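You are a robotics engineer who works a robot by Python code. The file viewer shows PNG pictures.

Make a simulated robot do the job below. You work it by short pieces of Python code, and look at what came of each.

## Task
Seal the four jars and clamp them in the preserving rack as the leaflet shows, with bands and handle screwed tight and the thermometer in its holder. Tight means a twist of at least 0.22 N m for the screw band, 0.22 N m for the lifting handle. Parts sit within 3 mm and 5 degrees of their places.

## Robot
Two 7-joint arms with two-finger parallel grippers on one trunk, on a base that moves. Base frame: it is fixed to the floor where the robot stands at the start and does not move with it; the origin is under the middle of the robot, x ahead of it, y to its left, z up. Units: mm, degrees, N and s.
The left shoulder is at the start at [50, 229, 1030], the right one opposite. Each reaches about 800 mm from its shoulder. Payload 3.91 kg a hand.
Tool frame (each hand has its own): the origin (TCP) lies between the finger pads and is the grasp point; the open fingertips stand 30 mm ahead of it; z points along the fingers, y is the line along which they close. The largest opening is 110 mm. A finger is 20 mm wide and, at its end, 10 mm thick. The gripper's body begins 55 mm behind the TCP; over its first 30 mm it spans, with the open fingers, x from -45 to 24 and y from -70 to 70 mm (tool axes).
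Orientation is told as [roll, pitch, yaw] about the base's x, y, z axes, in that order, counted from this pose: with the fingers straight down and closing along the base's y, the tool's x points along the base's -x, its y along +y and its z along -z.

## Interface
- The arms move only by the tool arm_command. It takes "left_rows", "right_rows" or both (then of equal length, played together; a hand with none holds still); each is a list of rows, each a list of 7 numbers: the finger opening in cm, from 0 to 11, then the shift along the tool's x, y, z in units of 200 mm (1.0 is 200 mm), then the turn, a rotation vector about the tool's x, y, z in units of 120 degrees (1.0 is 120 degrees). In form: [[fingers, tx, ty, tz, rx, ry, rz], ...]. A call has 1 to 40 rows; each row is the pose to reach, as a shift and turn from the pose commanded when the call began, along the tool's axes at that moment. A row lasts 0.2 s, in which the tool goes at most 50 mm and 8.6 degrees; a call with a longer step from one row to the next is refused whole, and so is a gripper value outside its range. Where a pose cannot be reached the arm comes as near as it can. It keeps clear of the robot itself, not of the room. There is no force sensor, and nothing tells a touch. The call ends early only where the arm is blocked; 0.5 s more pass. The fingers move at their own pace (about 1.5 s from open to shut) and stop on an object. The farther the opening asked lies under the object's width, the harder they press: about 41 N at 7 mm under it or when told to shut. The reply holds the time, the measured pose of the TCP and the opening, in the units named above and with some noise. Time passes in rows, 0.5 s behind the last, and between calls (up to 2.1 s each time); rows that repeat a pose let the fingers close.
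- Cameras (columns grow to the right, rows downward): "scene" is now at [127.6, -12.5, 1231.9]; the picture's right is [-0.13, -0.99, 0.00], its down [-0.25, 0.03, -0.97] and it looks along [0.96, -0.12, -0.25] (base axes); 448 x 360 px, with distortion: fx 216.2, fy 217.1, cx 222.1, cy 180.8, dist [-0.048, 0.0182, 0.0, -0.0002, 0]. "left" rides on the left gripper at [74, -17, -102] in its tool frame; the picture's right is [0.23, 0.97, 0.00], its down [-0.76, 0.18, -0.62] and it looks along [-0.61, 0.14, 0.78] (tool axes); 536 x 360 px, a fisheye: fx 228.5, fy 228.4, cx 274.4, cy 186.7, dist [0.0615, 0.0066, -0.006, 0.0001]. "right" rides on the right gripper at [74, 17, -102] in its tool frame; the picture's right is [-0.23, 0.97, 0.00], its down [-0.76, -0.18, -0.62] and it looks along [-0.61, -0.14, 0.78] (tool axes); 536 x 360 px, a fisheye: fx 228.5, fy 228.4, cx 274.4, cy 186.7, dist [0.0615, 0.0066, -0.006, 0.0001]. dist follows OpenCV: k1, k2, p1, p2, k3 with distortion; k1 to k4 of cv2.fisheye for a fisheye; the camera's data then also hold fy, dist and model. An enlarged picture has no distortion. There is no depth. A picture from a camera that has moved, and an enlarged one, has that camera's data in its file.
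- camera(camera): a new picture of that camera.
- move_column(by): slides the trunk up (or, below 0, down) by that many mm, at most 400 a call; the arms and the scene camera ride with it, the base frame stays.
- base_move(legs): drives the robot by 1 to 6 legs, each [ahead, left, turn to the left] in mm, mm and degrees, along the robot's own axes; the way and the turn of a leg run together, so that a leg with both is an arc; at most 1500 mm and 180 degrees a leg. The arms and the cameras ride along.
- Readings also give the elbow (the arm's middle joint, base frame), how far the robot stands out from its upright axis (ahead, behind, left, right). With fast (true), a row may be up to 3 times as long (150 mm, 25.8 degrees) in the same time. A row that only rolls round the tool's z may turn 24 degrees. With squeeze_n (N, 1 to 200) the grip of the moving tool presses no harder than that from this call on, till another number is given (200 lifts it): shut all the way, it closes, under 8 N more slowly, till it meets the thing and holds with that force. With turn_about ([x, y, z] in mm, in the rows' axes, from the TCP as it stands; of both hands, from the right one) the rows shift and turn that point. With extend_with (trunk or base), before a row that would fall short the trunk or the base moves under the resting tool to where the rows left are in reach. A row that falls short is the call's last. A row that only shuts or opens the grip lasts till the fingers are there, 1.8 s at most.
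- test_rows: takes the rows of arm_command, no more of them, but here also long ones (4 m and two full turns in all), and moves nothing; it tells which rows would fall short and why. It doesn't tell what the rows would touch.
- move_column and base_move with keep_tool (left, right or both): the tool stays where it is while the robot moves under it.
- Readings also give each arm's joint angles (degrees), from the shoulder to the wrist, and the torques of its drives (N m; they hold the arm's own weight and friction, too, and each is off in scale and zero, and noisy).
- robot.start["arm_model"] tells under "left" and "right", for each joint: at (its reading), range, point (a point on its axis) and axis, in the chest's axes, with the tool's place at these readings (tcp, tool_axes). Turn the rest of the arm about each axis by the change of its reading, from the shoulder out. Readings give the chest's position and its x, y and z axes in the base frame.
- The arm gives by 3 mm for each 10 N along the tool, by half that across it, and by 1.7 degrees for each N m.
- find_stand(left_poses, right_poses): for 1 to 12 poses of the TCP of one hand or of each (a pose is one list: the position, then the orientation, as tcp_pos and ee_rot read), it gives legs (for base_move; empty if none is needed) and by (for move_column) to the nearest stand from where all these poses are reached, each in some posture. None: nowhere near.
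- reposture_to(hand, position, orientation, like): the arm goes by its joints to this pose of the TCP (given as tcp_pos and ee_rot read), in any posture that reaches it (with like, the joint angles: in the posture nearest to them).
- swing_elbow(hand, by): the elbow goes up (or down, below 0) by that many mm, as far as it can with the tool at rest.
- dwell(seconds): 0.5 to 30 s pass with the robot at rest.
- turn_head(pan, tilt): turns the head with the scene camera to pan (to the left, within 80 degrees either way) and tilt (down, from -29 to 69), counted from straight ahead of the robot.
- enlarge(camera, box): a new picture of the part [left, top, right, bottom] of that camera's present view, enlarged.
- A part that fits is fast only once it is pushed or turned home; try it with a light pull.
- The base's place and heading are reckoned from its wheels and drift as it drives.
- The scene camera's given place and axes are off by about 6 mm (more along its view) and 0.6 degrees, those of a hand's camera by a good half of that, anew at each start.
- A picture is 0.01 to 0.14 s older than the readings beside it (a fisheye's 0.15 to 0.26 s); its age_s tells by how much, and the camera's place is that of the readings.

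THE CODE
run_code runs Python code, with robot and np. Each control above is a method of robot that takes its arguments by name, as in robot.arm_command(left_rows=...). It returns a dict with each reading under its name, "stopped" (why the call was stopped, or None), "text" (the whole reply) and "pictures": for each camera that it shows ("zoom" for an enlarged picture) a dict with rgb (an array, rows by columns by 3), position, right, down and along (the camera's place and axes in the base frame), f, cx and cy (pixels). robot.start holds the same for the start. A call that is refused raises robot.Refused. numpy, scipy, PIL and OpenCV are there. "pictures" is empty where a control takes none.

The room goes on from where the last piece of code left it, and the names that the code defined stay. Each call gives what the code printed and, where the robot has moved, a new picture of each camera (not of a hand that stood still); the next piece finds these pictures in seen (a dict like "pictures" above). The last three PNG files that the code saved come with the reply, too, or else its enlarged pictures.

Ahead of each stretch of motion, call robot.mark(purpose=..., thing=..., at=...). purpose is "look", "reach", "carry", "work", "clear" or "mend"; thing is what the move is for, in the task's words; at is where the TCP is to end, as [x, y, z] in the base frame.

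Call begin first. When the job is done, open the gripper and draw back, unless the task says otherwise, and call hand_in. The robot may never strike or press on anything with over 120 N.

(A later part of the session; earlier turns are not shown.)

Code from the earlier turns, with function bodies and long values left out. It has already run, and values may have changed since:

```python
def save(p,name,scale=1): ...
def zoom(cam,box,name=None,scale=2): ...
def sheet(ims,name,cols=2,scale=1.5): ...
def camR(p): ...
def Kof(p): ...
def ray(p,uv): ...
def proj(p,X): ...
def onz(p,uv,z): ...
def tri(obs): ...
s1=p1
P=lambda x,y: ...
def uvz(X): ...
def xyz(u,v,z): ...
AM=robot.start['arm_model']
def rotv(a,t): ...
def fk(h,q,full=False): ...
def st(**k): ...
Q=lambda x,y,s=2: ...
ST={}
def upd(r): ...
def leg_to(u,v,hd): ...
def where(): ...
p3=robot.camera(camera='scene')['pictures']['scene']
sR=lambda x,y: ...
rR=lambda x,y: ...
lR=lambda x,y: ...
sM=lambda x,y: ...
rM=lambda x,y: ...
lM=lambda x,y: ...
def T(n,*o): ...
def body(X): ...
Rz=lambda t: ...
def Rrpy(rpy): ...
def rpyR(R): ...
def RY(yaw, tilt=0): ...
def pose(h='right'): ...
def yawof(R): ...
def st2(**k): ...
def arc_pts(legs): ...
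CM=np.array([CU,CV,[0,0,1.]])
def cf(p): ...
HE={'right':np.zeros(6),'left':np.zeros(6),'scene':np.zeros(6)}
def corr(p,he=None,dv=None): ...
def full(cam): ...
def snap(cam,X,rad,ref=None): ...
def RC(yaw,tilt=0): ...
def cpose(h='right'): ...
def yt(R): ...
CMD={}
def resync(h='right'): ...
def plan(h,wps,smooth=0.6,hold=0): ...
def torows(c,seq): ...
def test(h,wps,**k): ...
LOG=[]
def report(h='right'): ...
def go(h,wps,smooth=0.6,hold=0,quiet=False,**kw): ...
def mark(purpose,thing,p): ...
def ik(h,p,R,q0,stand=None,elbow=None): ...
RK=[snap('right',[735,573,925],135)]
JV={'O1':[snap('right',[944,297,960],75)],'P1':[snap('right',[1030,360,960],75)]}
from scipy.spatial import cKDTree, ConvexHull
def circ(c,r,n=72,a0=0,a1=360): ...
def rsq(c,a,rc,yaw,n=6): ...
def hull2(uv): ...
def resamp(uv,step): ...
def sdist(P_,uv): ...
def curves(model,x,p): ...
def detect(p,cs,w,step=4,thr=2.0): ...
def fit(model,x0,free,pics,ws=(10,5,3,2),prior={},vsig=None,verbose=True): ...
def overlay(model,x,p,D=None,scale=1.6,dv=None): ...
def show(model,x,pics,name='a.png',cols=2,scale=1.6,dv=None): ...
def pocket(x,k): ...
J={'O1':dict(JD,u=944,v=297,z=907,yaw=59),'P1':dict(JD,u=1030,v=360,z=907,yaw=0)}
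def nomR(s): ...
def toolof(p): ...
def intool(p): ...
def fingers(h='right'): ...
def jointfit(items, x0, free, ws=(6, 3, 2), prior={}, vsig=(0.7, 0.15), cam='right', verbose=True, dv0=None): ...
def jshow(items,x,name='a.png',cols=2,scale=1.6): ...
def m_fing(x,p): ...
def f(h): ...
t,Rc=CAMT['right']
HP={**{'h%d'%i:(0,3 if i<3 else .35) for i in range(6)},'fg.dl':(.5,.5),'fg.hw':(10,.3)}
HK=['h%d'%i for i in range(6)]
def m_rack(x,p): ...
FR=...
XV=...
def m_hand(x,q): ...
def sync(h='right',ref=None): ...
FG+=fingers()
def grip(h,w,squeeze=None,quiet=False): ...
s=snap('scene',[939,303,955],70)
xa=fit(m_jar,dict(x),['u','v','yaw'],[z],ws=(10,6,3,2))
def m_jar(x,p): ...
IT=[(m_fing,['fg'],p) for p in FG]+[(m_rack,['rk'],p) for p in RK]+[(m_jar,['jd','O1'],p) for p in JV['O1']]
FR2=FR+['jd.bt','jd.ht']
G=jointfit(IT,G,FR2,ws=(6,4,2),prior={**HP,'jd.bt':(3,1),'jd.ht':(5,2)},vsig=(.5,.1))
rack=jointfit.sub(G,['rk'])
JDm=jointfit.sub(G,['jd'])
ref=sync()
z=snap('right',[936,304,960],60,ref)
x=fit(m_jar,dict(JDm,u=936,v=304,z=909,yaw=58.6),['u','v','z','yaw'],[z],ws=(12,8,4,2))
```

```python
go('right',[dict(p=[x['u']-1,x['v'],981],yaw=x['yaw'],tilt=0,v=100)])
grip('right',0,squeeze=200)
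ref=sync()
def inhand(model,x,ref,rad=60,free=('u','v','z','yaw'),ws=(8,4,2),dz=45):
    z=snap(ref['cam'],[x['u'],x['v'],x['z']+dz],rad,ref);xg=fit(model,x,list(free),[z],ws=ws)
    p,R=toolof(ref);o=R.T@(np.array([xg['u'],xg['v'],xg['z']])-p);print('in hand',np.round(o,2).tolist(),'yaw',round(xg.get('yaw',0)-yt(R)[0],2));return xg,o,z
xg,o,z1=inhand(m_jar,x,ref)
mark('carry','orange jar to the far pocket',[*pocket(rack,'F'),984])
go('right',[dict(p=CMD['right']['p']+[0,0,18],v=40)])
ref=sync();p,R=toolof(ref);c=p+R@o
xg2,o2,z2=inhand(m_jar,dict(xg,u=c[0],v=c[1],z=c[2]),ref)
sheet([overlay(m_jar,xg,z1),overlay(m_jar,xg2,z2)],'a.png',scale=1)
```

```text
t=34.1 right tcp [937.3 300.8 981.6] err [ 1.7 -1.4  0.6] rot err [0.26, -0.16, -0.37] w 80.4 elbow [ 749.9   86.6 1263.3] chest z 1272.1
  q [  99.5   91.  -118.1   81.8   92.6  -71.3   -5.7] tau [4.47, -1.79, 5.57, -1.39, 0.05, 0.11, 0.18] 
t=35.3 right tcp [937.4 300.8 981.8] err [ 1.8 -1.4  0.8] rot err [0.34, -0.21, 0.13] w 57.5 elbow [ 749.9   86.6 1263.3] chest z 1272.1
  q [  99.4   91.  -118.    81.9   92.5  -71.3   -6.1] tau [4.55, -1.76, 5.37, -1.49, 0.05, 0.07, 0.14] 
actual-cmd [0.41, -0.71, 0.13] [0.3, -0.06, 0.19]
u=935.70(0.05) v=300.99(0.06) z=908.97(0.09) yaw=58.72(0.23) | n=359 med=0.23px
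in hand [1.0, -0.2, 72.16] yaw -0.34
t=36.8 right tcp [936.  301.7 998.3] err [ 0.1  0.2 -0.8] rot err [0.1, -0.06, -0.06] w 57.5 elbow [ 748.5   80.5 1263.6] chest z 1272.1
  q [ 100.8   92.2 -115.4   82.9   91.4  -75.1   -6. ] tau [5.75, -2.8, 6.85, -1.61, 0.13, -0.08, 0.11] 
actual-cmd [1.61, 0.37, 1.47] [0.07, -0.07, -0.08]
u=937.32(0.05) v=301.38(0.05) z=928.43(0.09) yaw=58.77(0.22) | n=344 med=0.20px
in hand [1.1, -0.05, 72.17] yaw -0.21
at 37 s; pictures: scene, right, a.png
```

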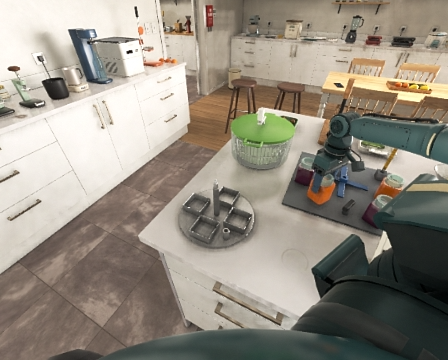

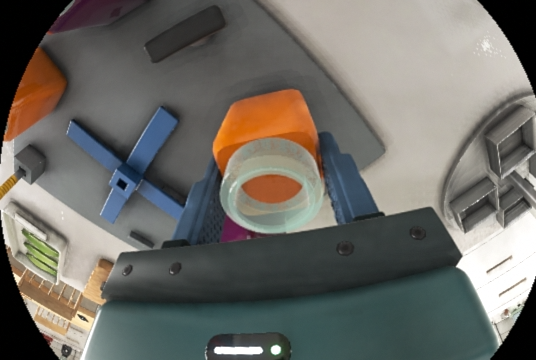

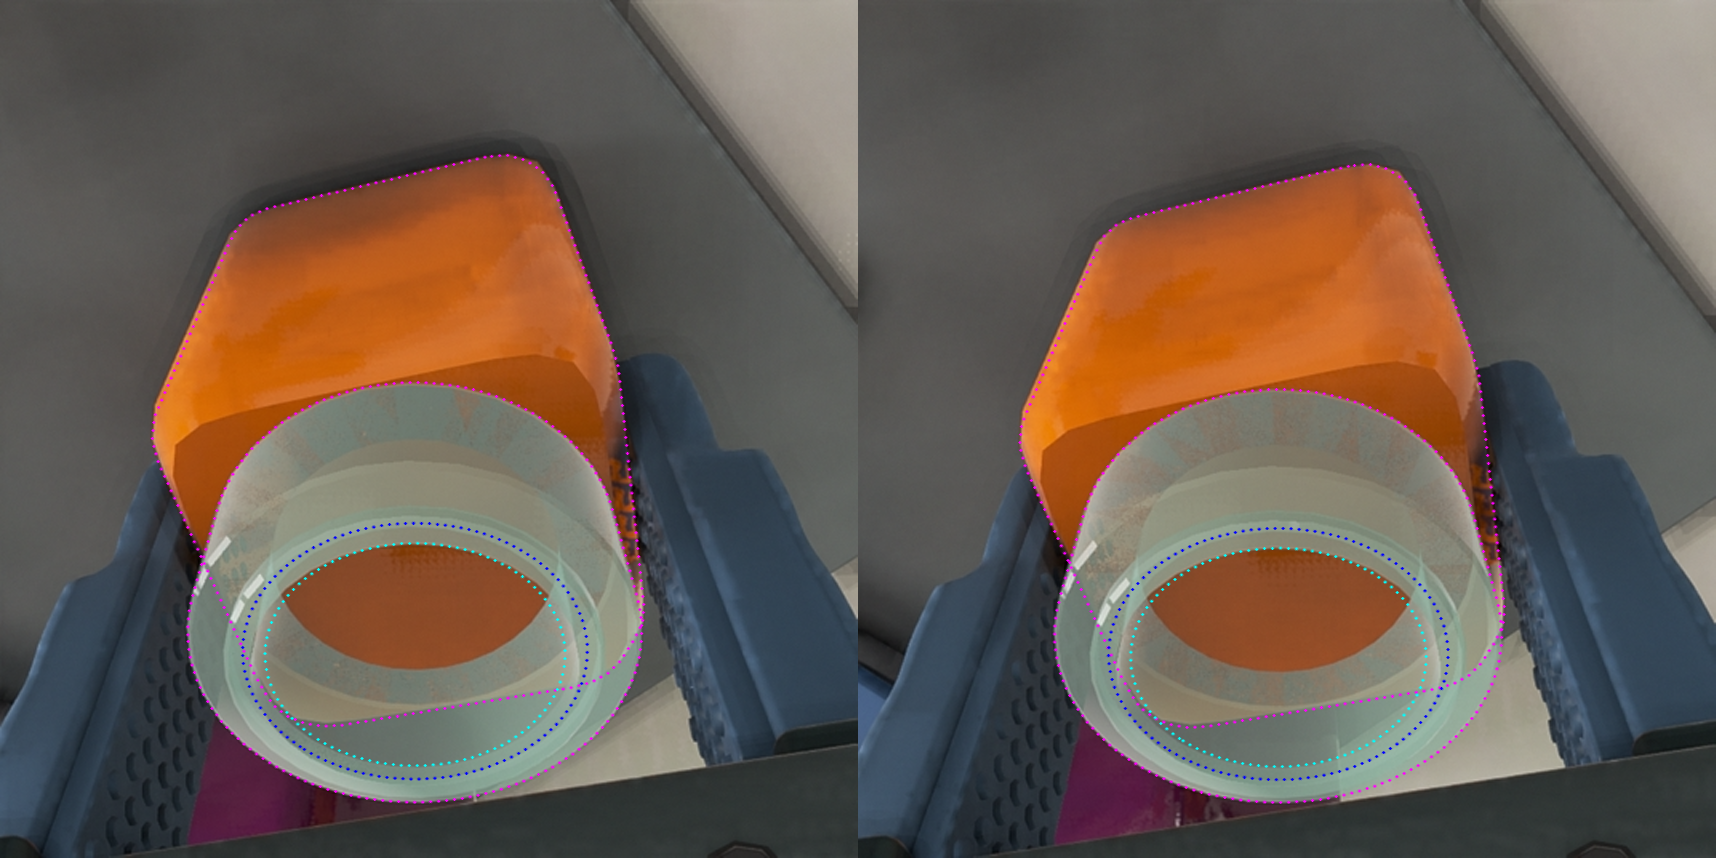

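```python
o=o2;F=pocket(rack,'F')
def tcp_for(obj,o,yaw,tilt=0): return np.asarray(obj,float)-RC(yaw,tilt)@o
tp=tcp_for([*F,944],o,rack['yaw'])
go('right',[dict(p=[930,320,1040],v=100),dict(p=[tp[0],tp[1],1040],yaw=rack['yaw'],tilt=0,v=180),dict(p=tp,v=60)])
def rackjar(k,use,o,ws=(8,4,2)):
    ref=sync();p,R=toolof(ref);c=p+R@o;C=pocket(rack,k)
    z=snap('right',[(rack['u']+C[0])/2,(rack['v']+C[1])/2,932],110,ref);z['use']=use
    xr=fit(m_rack,rack,['u','v','z','yaw'],[z],ws=ws)
    xg,o2,z2=inhand(m_jar,dict(JDm,u=c[0],v=c[1],z=c[2],yaw=yt(R)[0]),ref,rad=65,dz=25,ws=(6,4,2))
    print('pocket',pocket(xr,k),'jar - pocket',np.round(np.array([xg['u'],xg['v']])-pocket(xr,k),2).tolist(),'dz',round(xg['z']-xr['z'],1),'dyaw',round((xg['yaw']-xr['yaw']+45)%90-45,2))
    sheet([overlay(m_rack,xr,z),overlay(lambda x,p:m_jar(xg,p)+m_rack(xr,p),{},z2)],'a.png',scale=1)
    return xr,xg,o2,z
xr,xg,o,z=rackjar('F','FLRN',o)
```

```text
t=40.2 right tcp [ 803.6  577.9 1015.1] err [ 0.5  0.3 -1.1] rot err [-0.1, -0.1, -0.22] w 57.5 elbow [ 768.3  292.9 1296.4] chest z 1271.3
  q [  99.1   51.4 -117.    78.7   99.8  -71.8   86.3] tau [13.37, -0.96, 6.33, -2.49, 0.14, 0.04, 0.06] 
actual-cmd [1.13, 1.06, -1.12] [-0.04, -0.11, -0.22]
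u=729.67(0.05) v=576.87(0.06) z=930.76(0.14) yaw=0.79(0.04) | n=431 med=0.12px
u=803.61(0.08) v=578.56(0.04) z=942.78(0.12) yaw=0.22(0.26) | n=317 med=0.28px
in hand [0.71, -0.04, 72.27] yaw -0.29
pocket [803.6 577.9] jar - pocket [0.02, 0.66] dz 12.0 dyaw -0.58
at 40 s; pictures: scene, right, a.png
```

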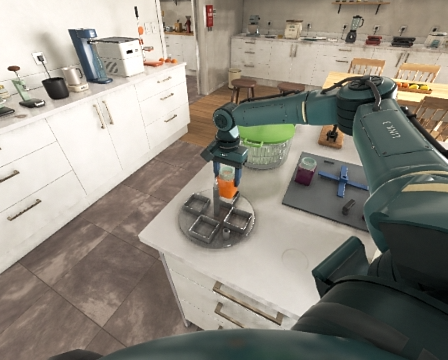

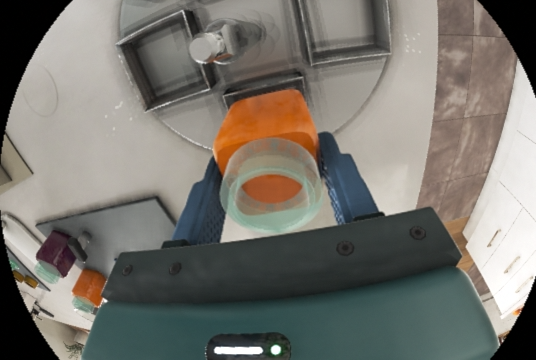

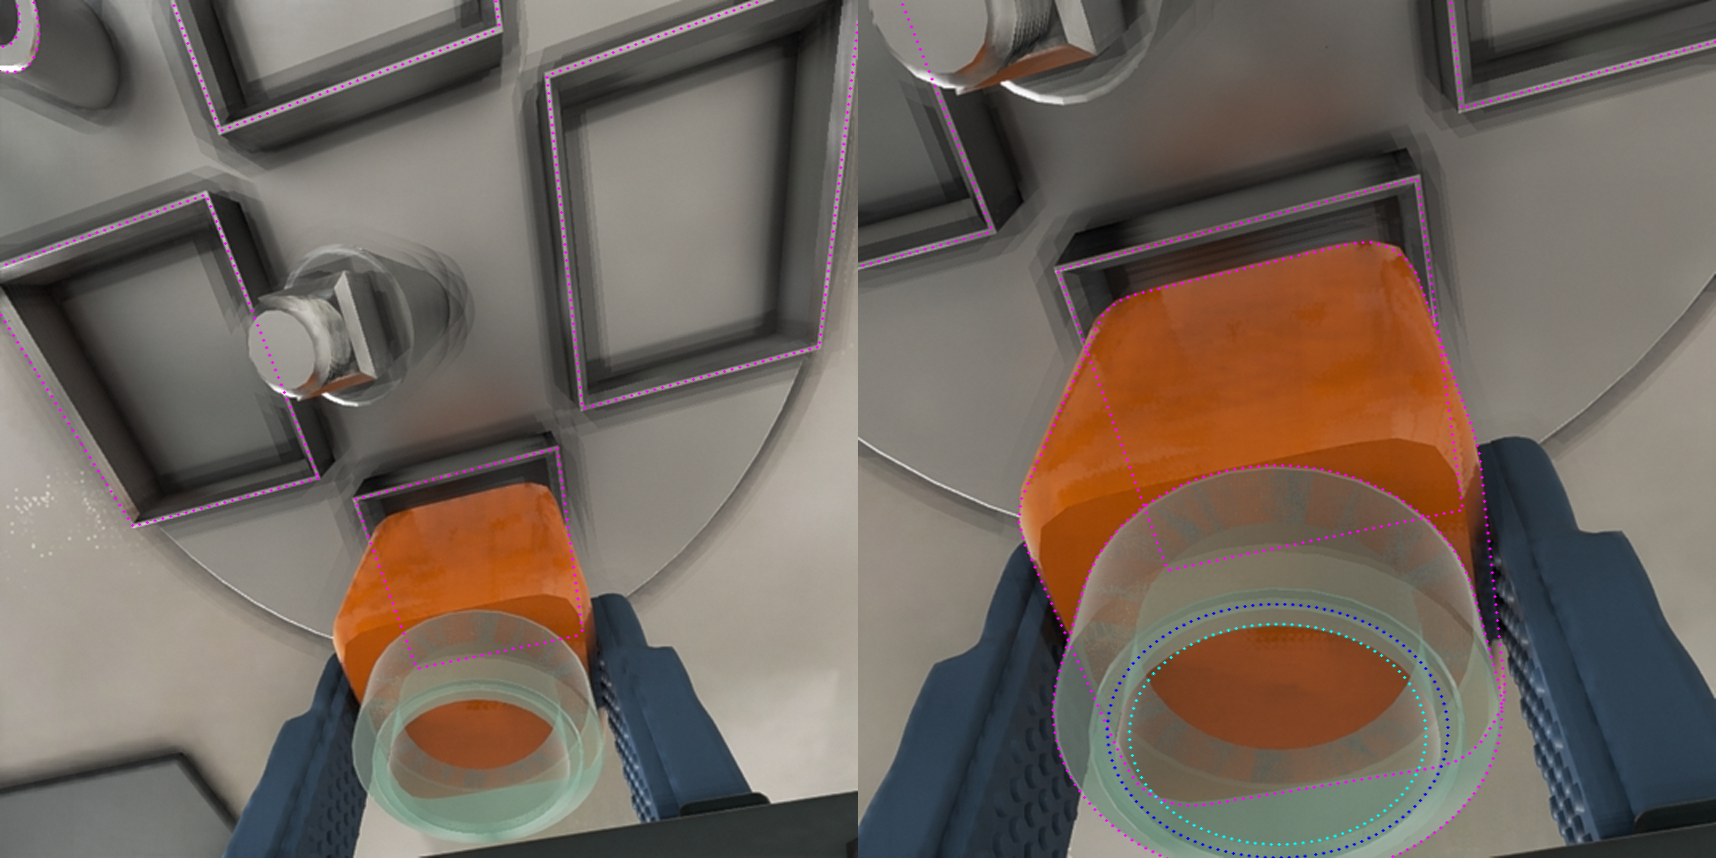

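```python
zc=corr(RK[1]);rk=jointfit.sub(G,['rk'])
def vfit(p,xy,uv):
    zs=np.arange(880,1100,0.1);d=np.linalg.norm(proj(p,np.c_[np.tile(xy,(len(zs),1)),zs])-uv,axis=1);return round(zs[d.argmin()],1),round(d.min(),1)
cR=pocket(rk,'R');cF=pocket(rk,'F')
print(vfit(zc,cR+[33.1+.4,-33.1+.4],Q(958-857,319,1.6)),vfit(zc,cF+[-33.1+.4,-33.1-.4],Q(1006-857,490,1.6)),rk['z'])
print(vfit(corr(z),pocket(xr,'F')+[-33.1-.4,33.1-.4],Q(551,434,1.6)),xr['z'])
```

```text
(np.float64(911.6), np.float64(1.1)) (np.float64(910.3), np.float64(1.6)) 930.3146630481554
(np.float64(912.4), np.float64(0.8)) 930.7635520989995
at 40 s; pictures: none, as the robot has not moved
```

```python
def seat_jar(k,xr,xg,depth=20.0):
    c=CMD['right'];d=pocket(xr,k)-[xg['u'],xg['v']];dy=-((xg['yaw']-xr['yaw']+45)%90-45)
    p1=c['p']+[d[0],d[1],0];p1[2]=c['p'][2]-(xg['z']-xr['z'])+4
    p2=p1.copy();p2[2]-=4+depth
    go('right',[dict(p=p1,yaw=c['yaw']+dy*0.7,v=30),dict(p=p2,v=30)],smooth=0.3)
seat_jar('F',xr,xg)
xr,xg,o,z=rackjar('F','LRN',o)
```

```text
t=42.1 right tcp [804.2 575.6 981. ] err [ 0.  -2.4 -2. ] rot err [-0.1, -0.1, 0.19] w 57.5 elbow [ 766.7  301.5 1284.5] chest z 1274.2
  q [  95.4   50.4 -118.2   77.2   99.1  -67.6   85.5] tau [13.48, -0.98, 6.38, -2.21, 0.25, -0.05, 0.06] 
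actual-cmd [-0.11, 0.11, -0.61] [-0.07, -0.05, 0.2]
u=729.55(0.06) v=577.69(0.07) z=930.56(0.15) yaw=0.82(0.06) | n=319 med=0.16px
u=803.55(0.08) v=577.98(0.04) z=910.10(0.12) yaw=0.80(0.25) | n=289 med=0.25px
in hand [0.69, -0.01, 72.32] yaw -0.31
pocket [803.5 578.8] jar - pocket [0.09, -0.77] dz -20.5 dyaw -0.02
at 42 s; pictures: scene, right, a.png
```

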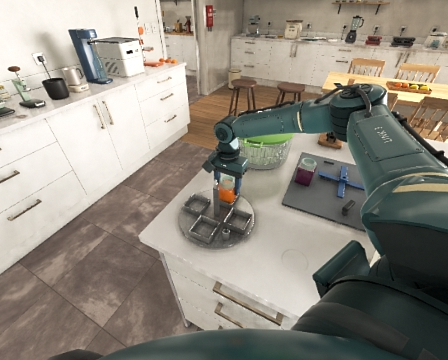

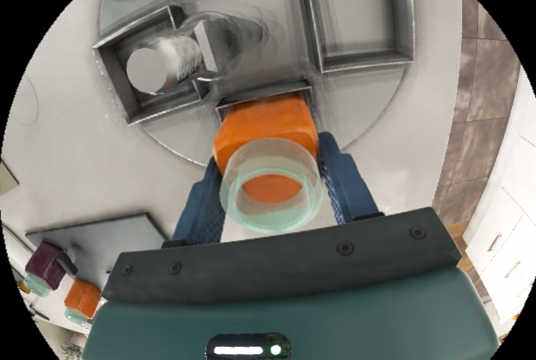

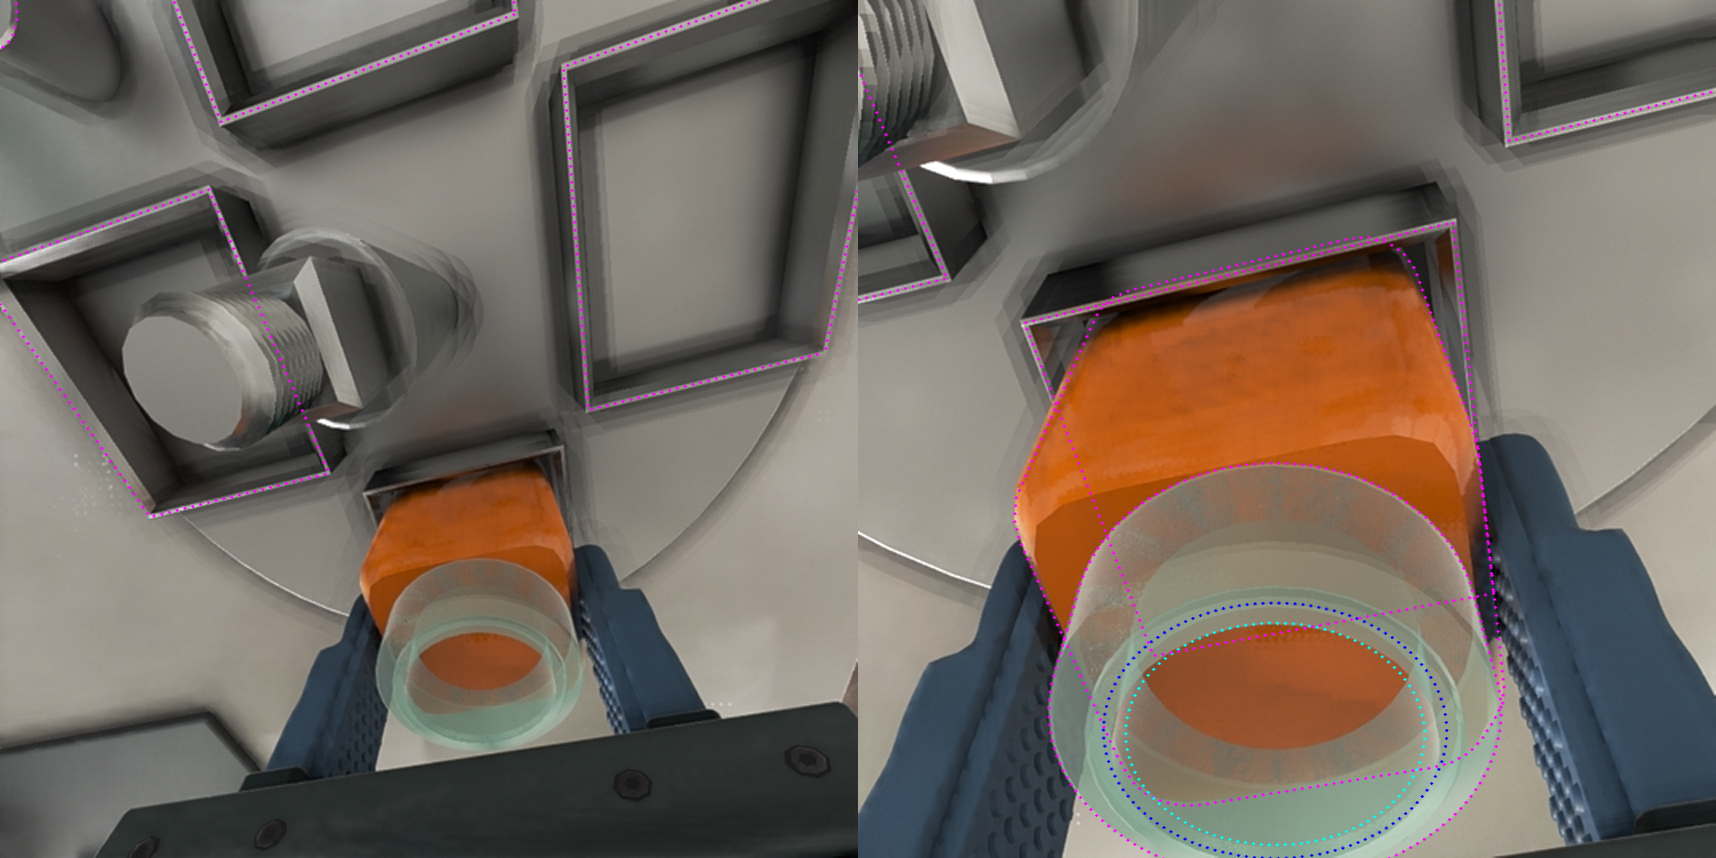

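```python
go('right',[dict(p=CMD['right']['p']+[0,0.5,-2.5],v=15)],smooth=0.2)
xr,xg,o,z=rackjar('F','LRN',o)
```

```text
t=42.7 right tcp [802.7 576.5 980.4] err [-1.4 -2.1  0.5] rot err [-0.1, -0.16, -0.01] w 57.5 elbow [ 767.5  301.3 1282.5] chest z 1274.3
  q [  95.1   50.1 -118.1   76.9   99.   -67.4   85.6] tau [12.62, -0.05, 4.8, -1.7, 0.2, 0.05, 0.16] 
actual-cmd [-0.58, -0.4, 0.59] [-0.06, -0.16, -0.07]
u=728.71(0.06) v=577.71(0.08) z=930.05(0.16) yaw=0.80(0.06) | n=301 med=0.17px
u=802.96(0.08) v=578.08(0.04) z=908.20(0.12) yaw=0.74(0.26) | n=285 med=0.24px
in hand [0.9, -0.04, 72.32] yaw -0.3
pocket [802.6 578.7] jar - pocket [0.33, -0.66] dz -21.9 dyaw -0.06
at 43 s; pictures: scene, a.png
```

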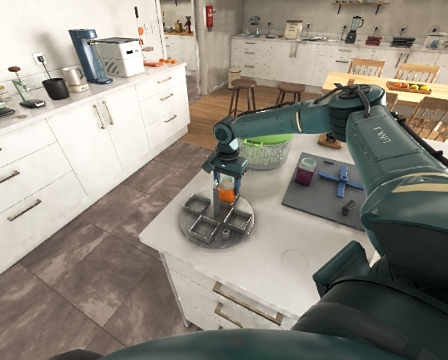

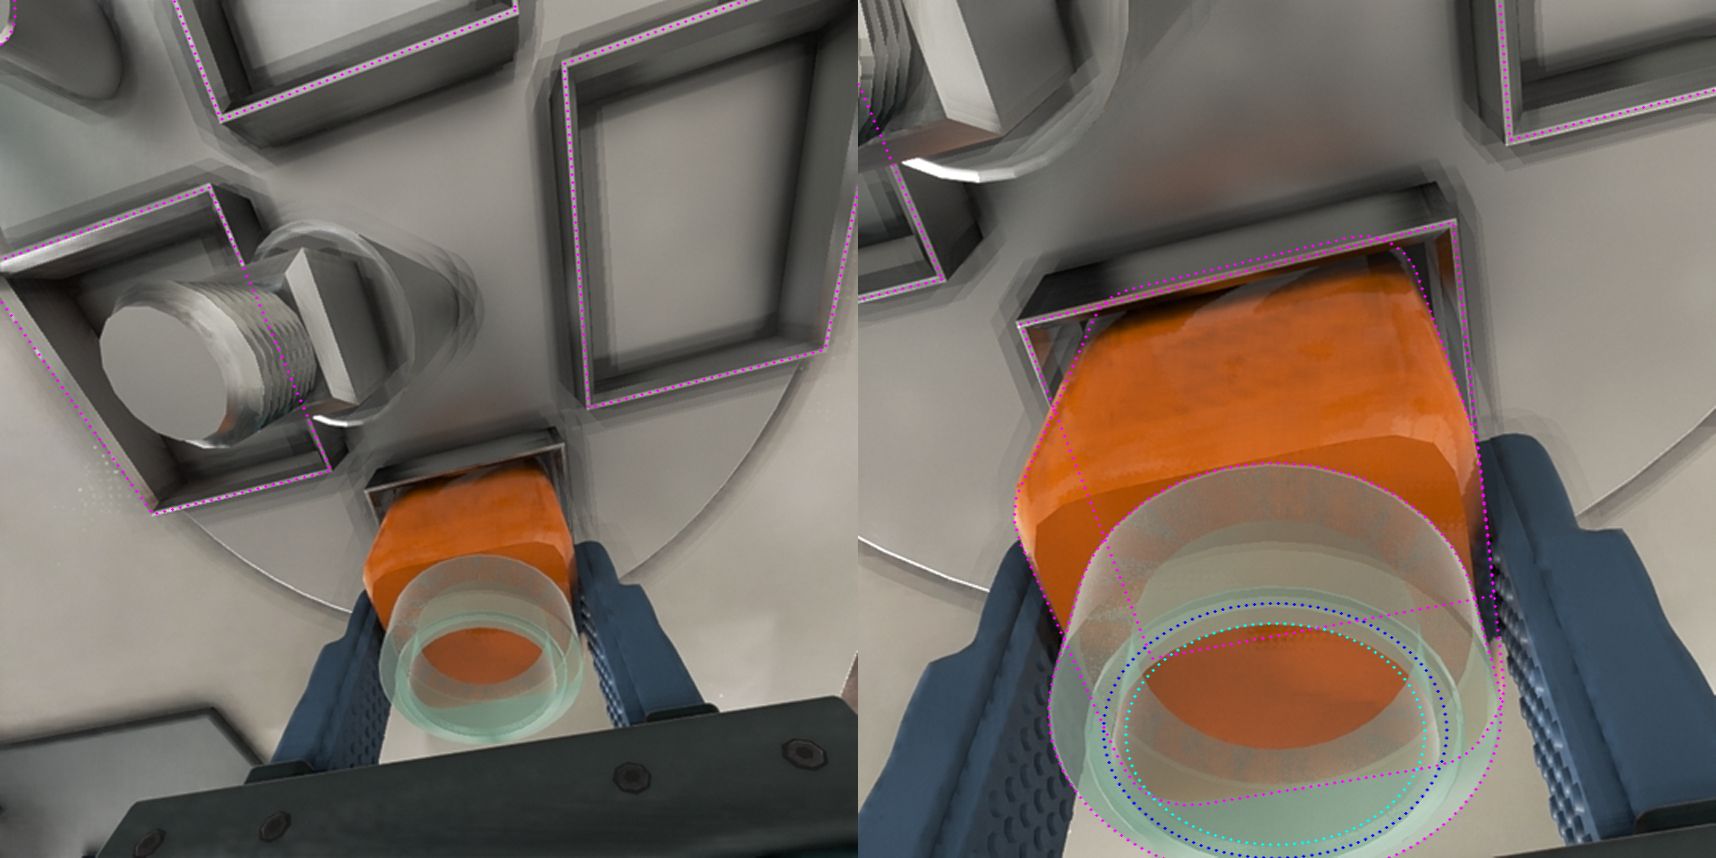

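```python
X,e=tri([(s1,P(322,447)),(p3,P(495,490))]);print('spinner centre',uvz(X),e)
print(uvz(onz(p3,[P(400,510),P(601,490),P(497,565)],X[2]-15)))
J['P1']=fit(m_jar,dict(JDm,u=1027,v=365,z=908.5,yaw=-5),['u','v','yaw'],JV['P1'],ws=(10,6,3,2),vsig=(.7,.1))
J['P2']=fit(m_jar,dict(JDm,u=935,v=120,z=908.5,yaw=-10),['u','v','yaw'],JV['P2'],ws=(30,20,10,6,3,2))
J['O2']=fit(m_jar,dict(JDm,u=1066,v=85,z=908.5,yaw=10),['u','v','yaw'],JV['O2'],ws=(30,20,10,6,3,2))
sheet([overlay(m_jar,J['P1'],JV['P1'][1],scale=1.3),overlay(m_jar,J['P2'],JV['P2'][0],scale=1.3),overlay(m_jar,J['O2'],JV['O2'][0],scale=1.3)],'b.png',scale=1)
mark('clear','orange jar in the far pocket',[803,578,1050])
grip('right',78)
mark('reach','purple jar',[J['P1']['u'],J['P1']['v'],981])
c=CMD['right']['p']
w=[dict(p=[c[0],c[1],1065],v=130),dict(p=[J['P1']['u'],J['P1']['v'],1065],yaw=J['P1']['yaw']+90,w=80),dict(p=[J['P1']['u'],J['P1']['v'],1045],v=100)]
print(test('right',w+[dict(p=[J['P1']['u'],J['P1']['v'],981])]))
```

```text
spinner centre [1108.8  570.  1060.1] [2.6, 2.6]
[[1089.2  686.4 1045.1]
 [1120.8  439.  1045.1]
 [ 960.3  549.6 1045.1]]
u=1028.16(0.77) v=365.40(0.74) yaw=-5.62(0.37) | n=465 med=0.32px
u=932.82(0.04) v=125.01(0.04) yaw=-27.94(0.28) | n=321 med=0.31px
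u=1060.15(0.07) v=91.68(0.06) yaw=-11.56(0.37) | n=318 med=0.26px
t=43.3 right tcp [801.8 576.  978. ] err [-1.7 -2.2 -2.5] rot err [-0.04, 0.2, 0.06] w 77.4 elbow [ 767.2  300.1 1283.6] chest z 1274.2
  q [  94.8   50.  -118.1   76.7   99.1  -67.2   85.5] tau [12.51, 0.21, 5.09, -1.76, 0.16, 0.03, 0.16] 
(20, 'every row is in reach')
at 43 s; pictures: scene, right, b.png
```

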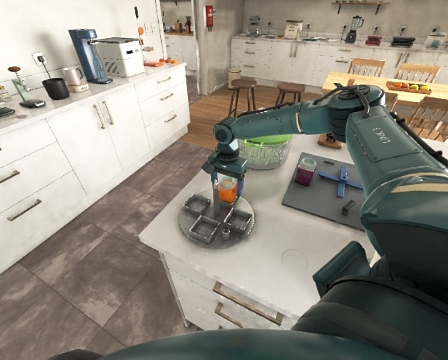

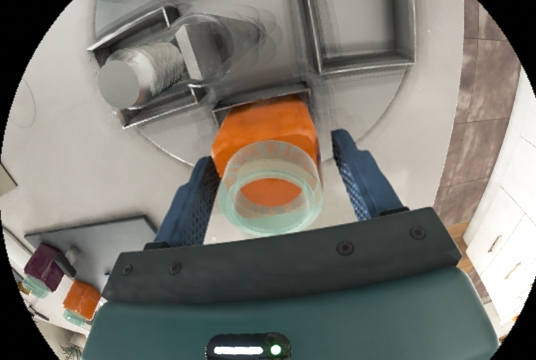

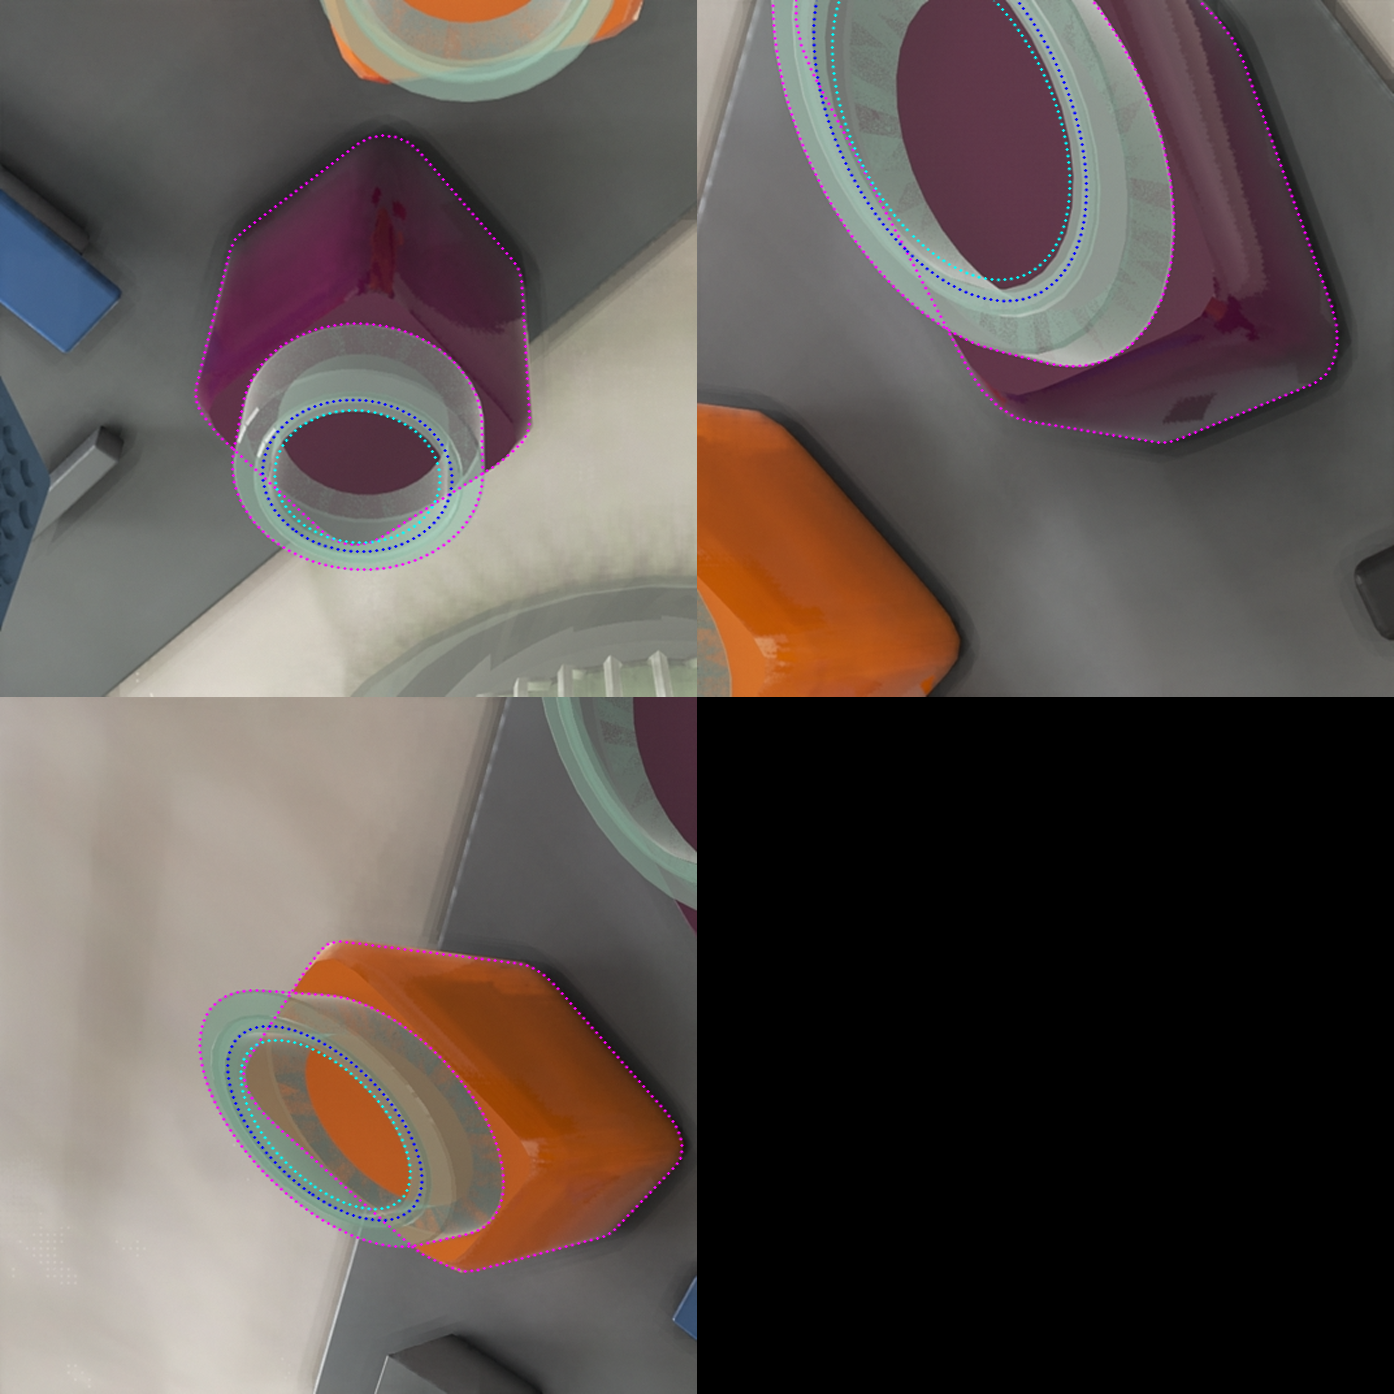

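```python
go('right',w)
ref=sync()
x,o_,z=inhand(m_jar,J['P1'],ref,ws=(10,6,3,2))
show(m_jar,x,[z],cols=1)
XV['cross'].append(snap('right',[1085,232,915],100,ref))
```

```text
t=47.2 right tcp [1028.2  363.6 1042. ] err [ 0.  -1.8 -3. ] rot err [0.05, 0.5, -0.38] w 79.5 elbow [ 778.2  204.3 1281.4] chest z 1274.1
  q [  96.2   67.9 -113.3   42.8  105.1  -80.1  -48.6] tau [9.35, -1.67, 3.81, -2.18, 0.06, 0.13, 0.18] 
actual-cmd [0.3, 0.19, -2.36] [0.02, 0.46, -0.23]
u=1028.94(0.05) v=365.92(0.07) z=907.02(0.22) yaw=-5.24(0.25) | n=298 med=0.24px
in hand [0.29, -1.54, 135.61] yaw -89.39
at 47 s; pictures: scene, right, a.png
```

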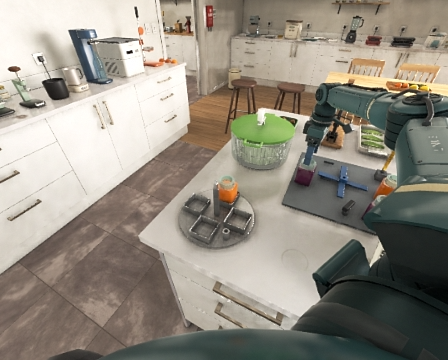

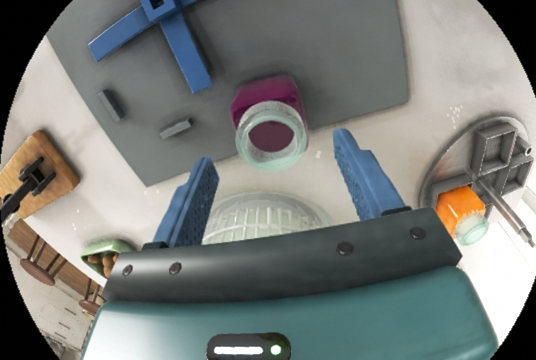

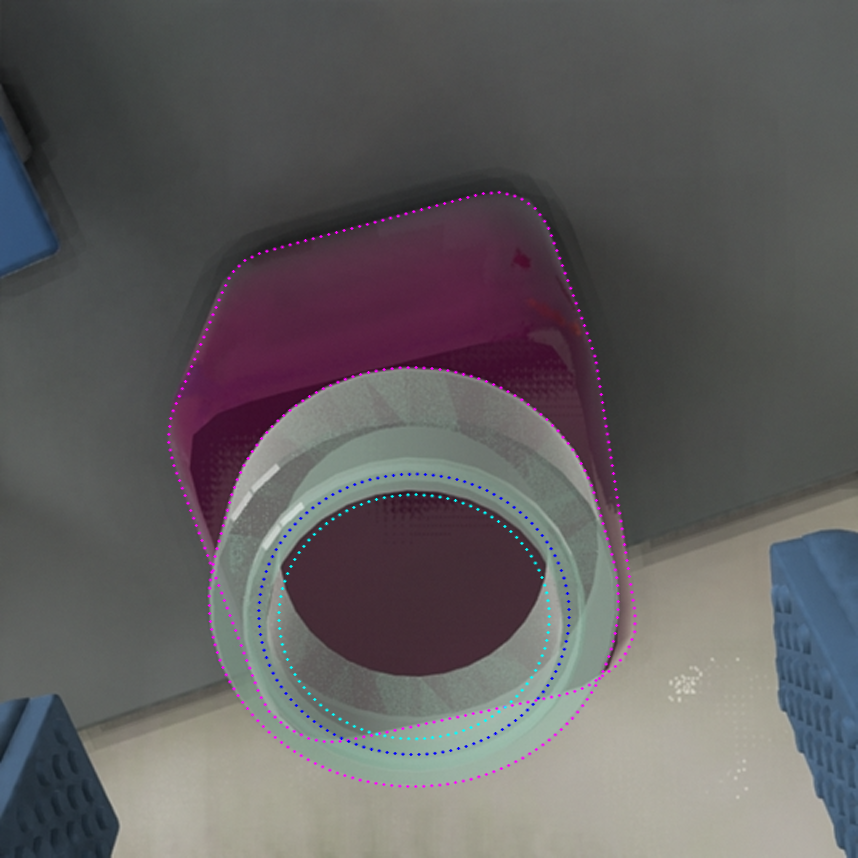

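```python
def pick_jar(x,yaw,tilt=0,h=73):
    go('right',[dict(p=[x['u'],x['v'],x['z']+h],yaw=yaw,tilt=tilt,v=100)])
    grip('right',0);ref=sync();xg,o,z=inhand(m_jar,x,ref)
    assert 55<ST['right_width']<60
    return xg,o
xg,o=pick_jar(x,x['yaw']+90)
Lp=pocket(rack,'L');yw=rack['yaw']+90;tp=tcp_for([*Lp,944],o,yw)
mark('carry','purple jar to the left pocket',[*Lp,981])
c=CMD['right']['p']
go('right',[dict(p=[c[0],c[1],1060],v=100),dict(p=[960,420,1150],v=180),dict(p=[tp[0]+8,tp[1],1150],yaw=yw,tilt=0,v=200),dict(p=[tp[0],tp[1],1080],v=150),dict(p=tp,v=100)])
xr,xg,o,z=rackjar('L','LRN',o)
```

```text
t=48.9 right tcp [1027.5  364.5  980.6] err [-1.4 -1.5  0.6] rot err [0.07, -0.31, 0.24] w 79.5 elbow [ 776.8  219.5 1255.1] chest z 1274.1
  q [  85.3   65.4 -111.3   39.2  109.   -72.4  -51.3] tau [8.46, 1.82, 3.09, -2.44, 0.01, 0.12, 0.2] 
t=50.4 right tcp [1027.8  364.3  980.5] err [-1.2 -1.6  0.5] rot err [0.07, -0.31, 0.24] w 57.5 elbow [ 776.8  222.2 1255.2] chest z 1274.1
  q [  85.2   65.3 -111.2   39.   109.1  -72.5  -51.4] tau [8.76, 0.85, 3.66, -3.38, 0.22, -0.12, 0.11] 
actual-cmd [-0.02, -1.91, 0.76] [0.14, -0.23, 0.17]
u=1029.14(0.04) v=364.81(0.06) z=908.40(0.10) yaw=-5.31(0.23) | n=342 med=0.22px
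in hand [-0.61, 0.13, 72.38] yaw -90.23
t=55.9 right tcp [ 726.8  650.7 1013.8] err [-0.5  0.8 -2.6] rot err [-0.2, 0.1, -0.22] w 57.5 elbow [ 740.9  365.7 1289.8] chest z 1274.7
  q [  94.6   38.1 -111.4   74.5   98.9  -73.3    6.3] tau [15.94, -0.42, 6.04, -1.64, 0.09, -0.05, 0.16] 
actual-cmd [0.02, 0.8, -2.5] [-0.07, 0.1, -0.33]
u=728.66(0.08) v=576.56(0.08) z=930.49(0.19) yaw=0.57(0.07) | n=298 med=0.08px
u=727.40(0.04) v=651.51(0.08) z=941.61(0.13) yaw=90.06(0.29) | n=319 med=0.36px
in hand [-0.89, -0.26, 72.27] yaw -0.33
pocket [727.9 650.5] jar - pocket [-0.52, 1.04] dz 11.1 dyaw -0.51
at 56 s; pictures: scene, right, a.png
```

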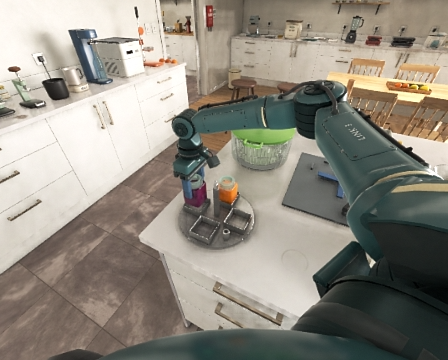

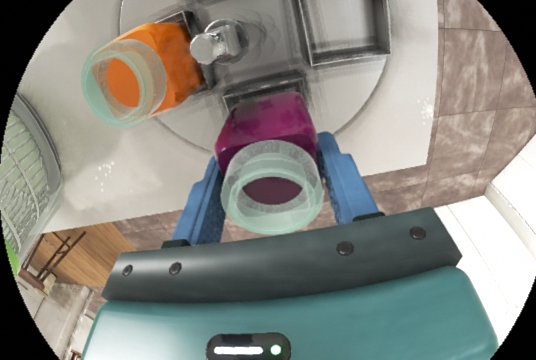

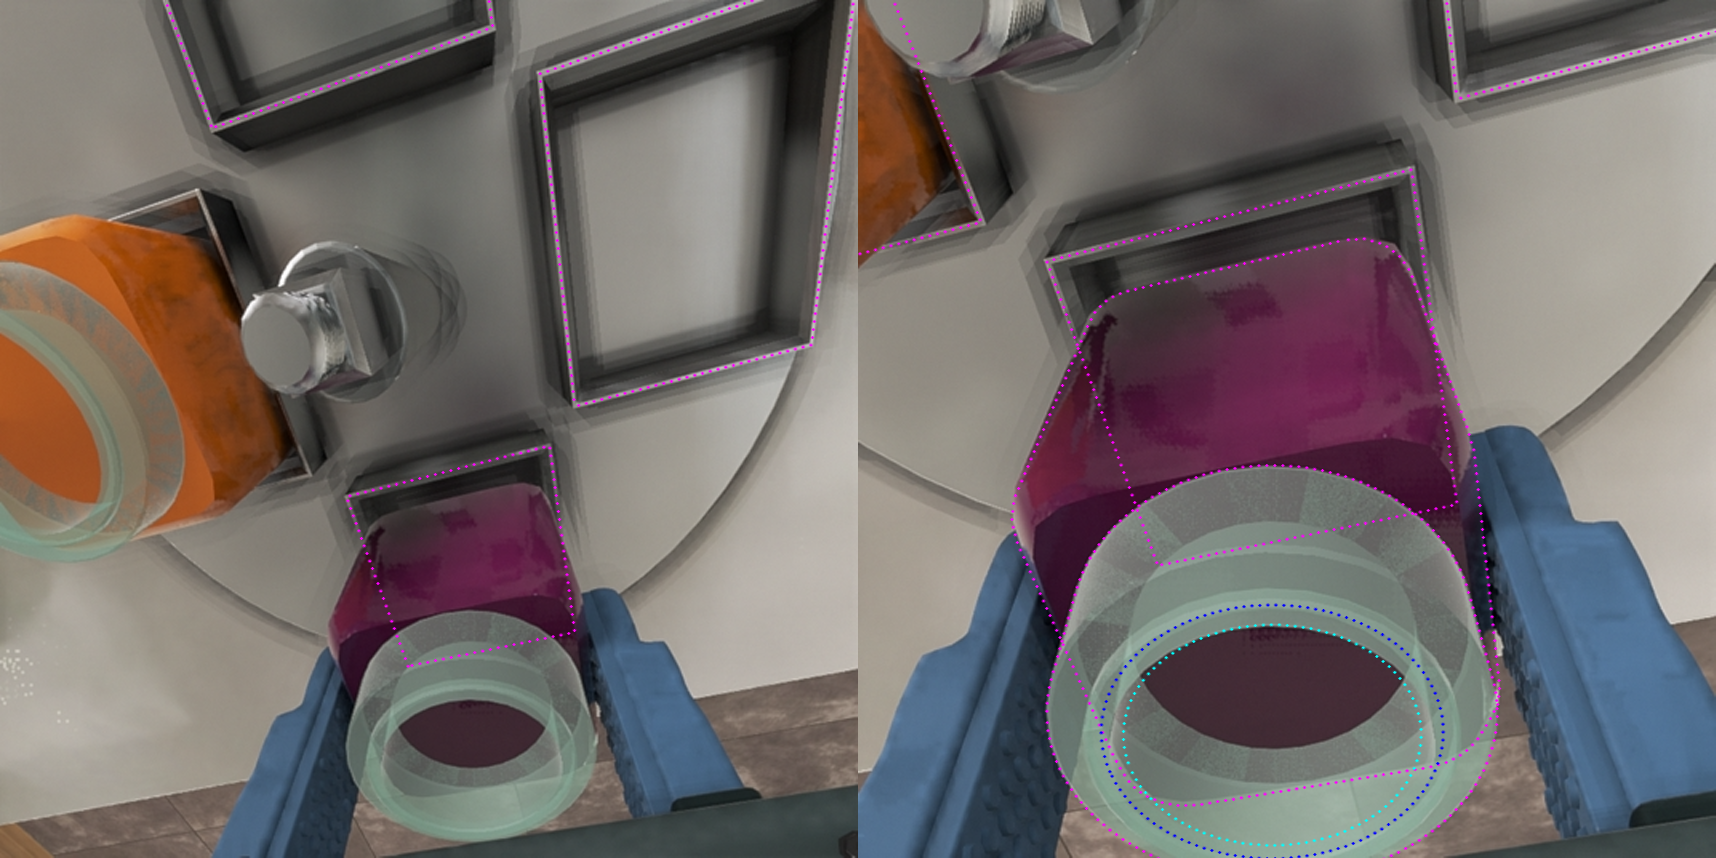

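```python
seat_jar('L',xr,xg,22.8)
xr,xg,o,z=rackjar('L','RN',o)
LEAF=np.array([[u,v,905+(u-595)*260/154] for u in np.linspace(595,749,20) for v in np.linspace(-240,200,45)])
DISP=np.vstack([circ([940,-115,z],70,24) for z in np.linspace(1000,1320,17)]+[circ([940,-115,1320],35,12)])
def armpts(h,q,stand=None):
    if stand is None: c=CM@np.array(ST['chest position']);Ax=CM@np.array(ST['chest axes']).T
    else: c=np.array([stand[0],stand[1],stand[3] if len(stand)>3 else 1273]);Ax=Rz(stand[2])
    t,Tm,pts,ax=fk(h,q,True);P_=pts@Ax.T+c;tcp=Ax@t+c;R=Ax@Tm;s=np.linspace(0,1,12)[:,None]
    X=np.vstack([P_[1]+(P_[3]-P_[1])*s,P_[3]+(P_[5]-P_[3])*s,P_[5]+(tcp-R[:,2]*70-P_[5])*s[::3],[tcp+R@[85,20 if h=='right' else -20,-115]]])
    r=np.r_[np.full(12,55),np.linspace(55,42,12),[50,50,50,70],25];return X,r
def clear(h,q,stand=None,obs=None):
    X,r=armpts(h,q,stand);return [round(float((cKDTree(O).query(X)[0]-r).min())) for O in (obs or (LEAF,DISP))]
def postures(h,p,R,stand=None,n=24,seed=0):
    rs=np.random.RandomState(seed);rg=np.array(AM[h]['range']);out=[]
    for i in range(n):
        q,e,el=ik(h,p,R,np.array(ST[h+'_joint angles'])+rs.randn(7)*[50,25,40,10,30,10,30],stand)
        if e<.5: out.append((q,el))
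    out.sort(key=lambda a:a[1][2]);return out
for nm,p,R in [('P2',[933,125,981],RC(62)),('O2',[1060,92,981],RC(-11.6,12))]:
    for q,el in postures('right',p,R,n=16): print(nm,q,el,clear('right',q))
```

```text
t=57.7 right tcp [727.1 649.1 982. ] err [-0.7 -0.6  2. ] rot err [-0.03, -0.0, 0.45] w 57.5 elbow [ 736.9  367.8 1273.7] chest z 1271.7
  q [  92.3   36.8 -113.9   72.8   99.   -69.2    5.3] tau [15.78, -0.25, 5.89, -2.09, 0.01, 0.09, 0.19] 
actual-cmd [-0.78, 0.04, 0.96] [-0.07, 0.02, 0.26]
u=728.55(0.09) v=576.03(0.08) z=929.23(0.20) yaw=0.50(0.07) | n=212 med=0.10px
u=727.15(0.04) v=650.66(0.08) z=908.53(0.13) yaw=90.47(0.29) | n=289 med=0.32px
in hand [-1.11, -0.18, 72.39] yaw -0.54
pocket [727.9 649.9] jar - pocket [-0.76, 0.71] dz -20.7 dyaw -0.03
P2 [ 135.1  123.1 -121.6   82.4   66.2  -94.7  -34.7] [ 658.4    3.7 1154.3] [-40, 91]
P2 [ 127.1  120.6 -120.6   82.4   71.9  -90.   -32.9] [ 661.7   -4.5 1177.2] [-35, 91]
P2 [ 117.6  118.  -118.6   82.4   78.   -84.7  -31.4] [ 666.2   -9.9 1202.9] [-20, 91]
P2 [ 108.7  115.9 -116.    82.4   83.1  -80.1  -30.7] [ 670.7  -11.5 1225.1] [-6, 91]
P2 [ 104.2  115.  -114.4   82.4   85.5  -77.9  -30.5] [ 672.9  -11.4 1235.5] [0, 91]
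P2 [ 102.1  114.6 -113.6   82.4   86.6  -76.9  -30.4] [ 674.   -11.1 1240.2] [3, 91]
P2 [  98.5  113.9 -112.2   82.4   88.5  -75.2  -30.3] [ 675.9  -10.4 1248.1] [8, 91]
P2 [  92.6  113.  -109.8   82.4   91.3  -72.6  -30.3] [ 678.8   -8.6 1260. ] [16, 91]
P2 [  84.3  112.  -106.    82.4   95.2  -69.2  -30.5] [ 683.    -4.9 1276. ] [27, 91]
P2 [  83.4  111.9 -105.6   82.4   95.7  -68.8  -30.5] [ 683.4   -4.4 1277.6] [28, 91]
P2 [  80.6  111.6 -104.3   82.4   96.9  -67.7  -30.7] [ 684.8   -2.9 1282.4] [31, 91]
P2 [  76.6  111.3 -102.3   82.4   98.7  -66.2  -30.9] [ 686.8   -0.5 1289.3] [36, 91]
P2 [ 66.9 110.7 -97.4  82.4 103.1 -62.6 -31.7] [ 691.5    6.2 1304.9] [46, 91]
P2 [ 61.3 110.5 -94.5  82.4 105.7 -60.6 -32.2] [ 694.2   10.6 1313.4] [50, 91]
P2 [ 53.  110.4 -90.1  82.4 109.5 -57.8 -33.3] [ 698.2   17.8 1325.2] [57, 91]
P2 [ 45.5 110.5 -86.2  82.4 113.1 -55.3 -34.5] [ 701.9   25.2 1335.3] [63, 91]
O2 [ 167.5  112.6 -139.4   46.6   51.8  -81.4   19.4] [ 721.6   76.4 1163.6] [-52, 92]
O2 [ 162.   110.2 -141.8   46.6   58.8  -78.8   21.3] [ 722.3   69.1 1176. ] [-43, 90]
O2 [ 136.8  101.  -144.2   46.6   84.5  -67.8   25.1] [ 729.4   58.2 1225.7] [2, 85]
O2 [ 125.9   98.6 -140.7   46.6   91.6  -64.6   25.2] [ 732.3   59.6 1239.2] [15, 85]
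O2 [ 110.5   96.5 -132.3   46.6   98.6  -61.6   24.9] [ 735.3   62.7 1251.9] [26, 86]
O2 [ 107.    96.1 -130.1   46.6   99.8  -61.1   24.8] [ 735.9   63.4 1254.1] [28, 86]
O2 [ 105.6   96.  -129.1   46.6  100.3  -60.9   24.8] [ 736.1   63.7 1254.9] [29, 87]
O2 [  88.2   94.9 -116.5   46.6  105.2  -58.9   24.3] [ 738.3   66.9 1263. ] [37, 88]
O2 [  80.2   94.6 -110.2   46.6  107.   -58.2   24. ] [ 739.2   68.3 1265.9] [39, 88]
O2 [  72.4   94.5 -104.    46.6  108.6  -57.6   23.8] [ 739.9   69.6 1268.4] [42, 89]
O2 [  72.1   94.5 -103.7   46.6  108.7  -57.6   23.8] [ 740.    69.7 1268.5] [42, 89]
O2 [  71.8   94.4 -103.4   46.6  108.8  -57.5   23.8] [ 740.    69.7 1268.6] [42, 89]
O2 [ 67.3  94.4 -99.9  46.6 109.7 -57.2  23.6] [ 740.4   70.5 1270. ] [43, 89]
O2 [ 60.8  94.3 -94.5  46.6 111.  -56.7  23.4] [ 741.    71.6 1271.9] [45, 89]
O2 [ 52.9  94.3 -88.1  46.6 112.5 -56.1  23.1] [ 741.7   72.9 1274.1] [47, 90]
O2 [ 46.3  94.3 -82.7  46.6 113.8 -55.7  22.9] [ 742.3   74.1 1276. ] [49, 90]
at 58 s; pictures: scene, right, a.png
```

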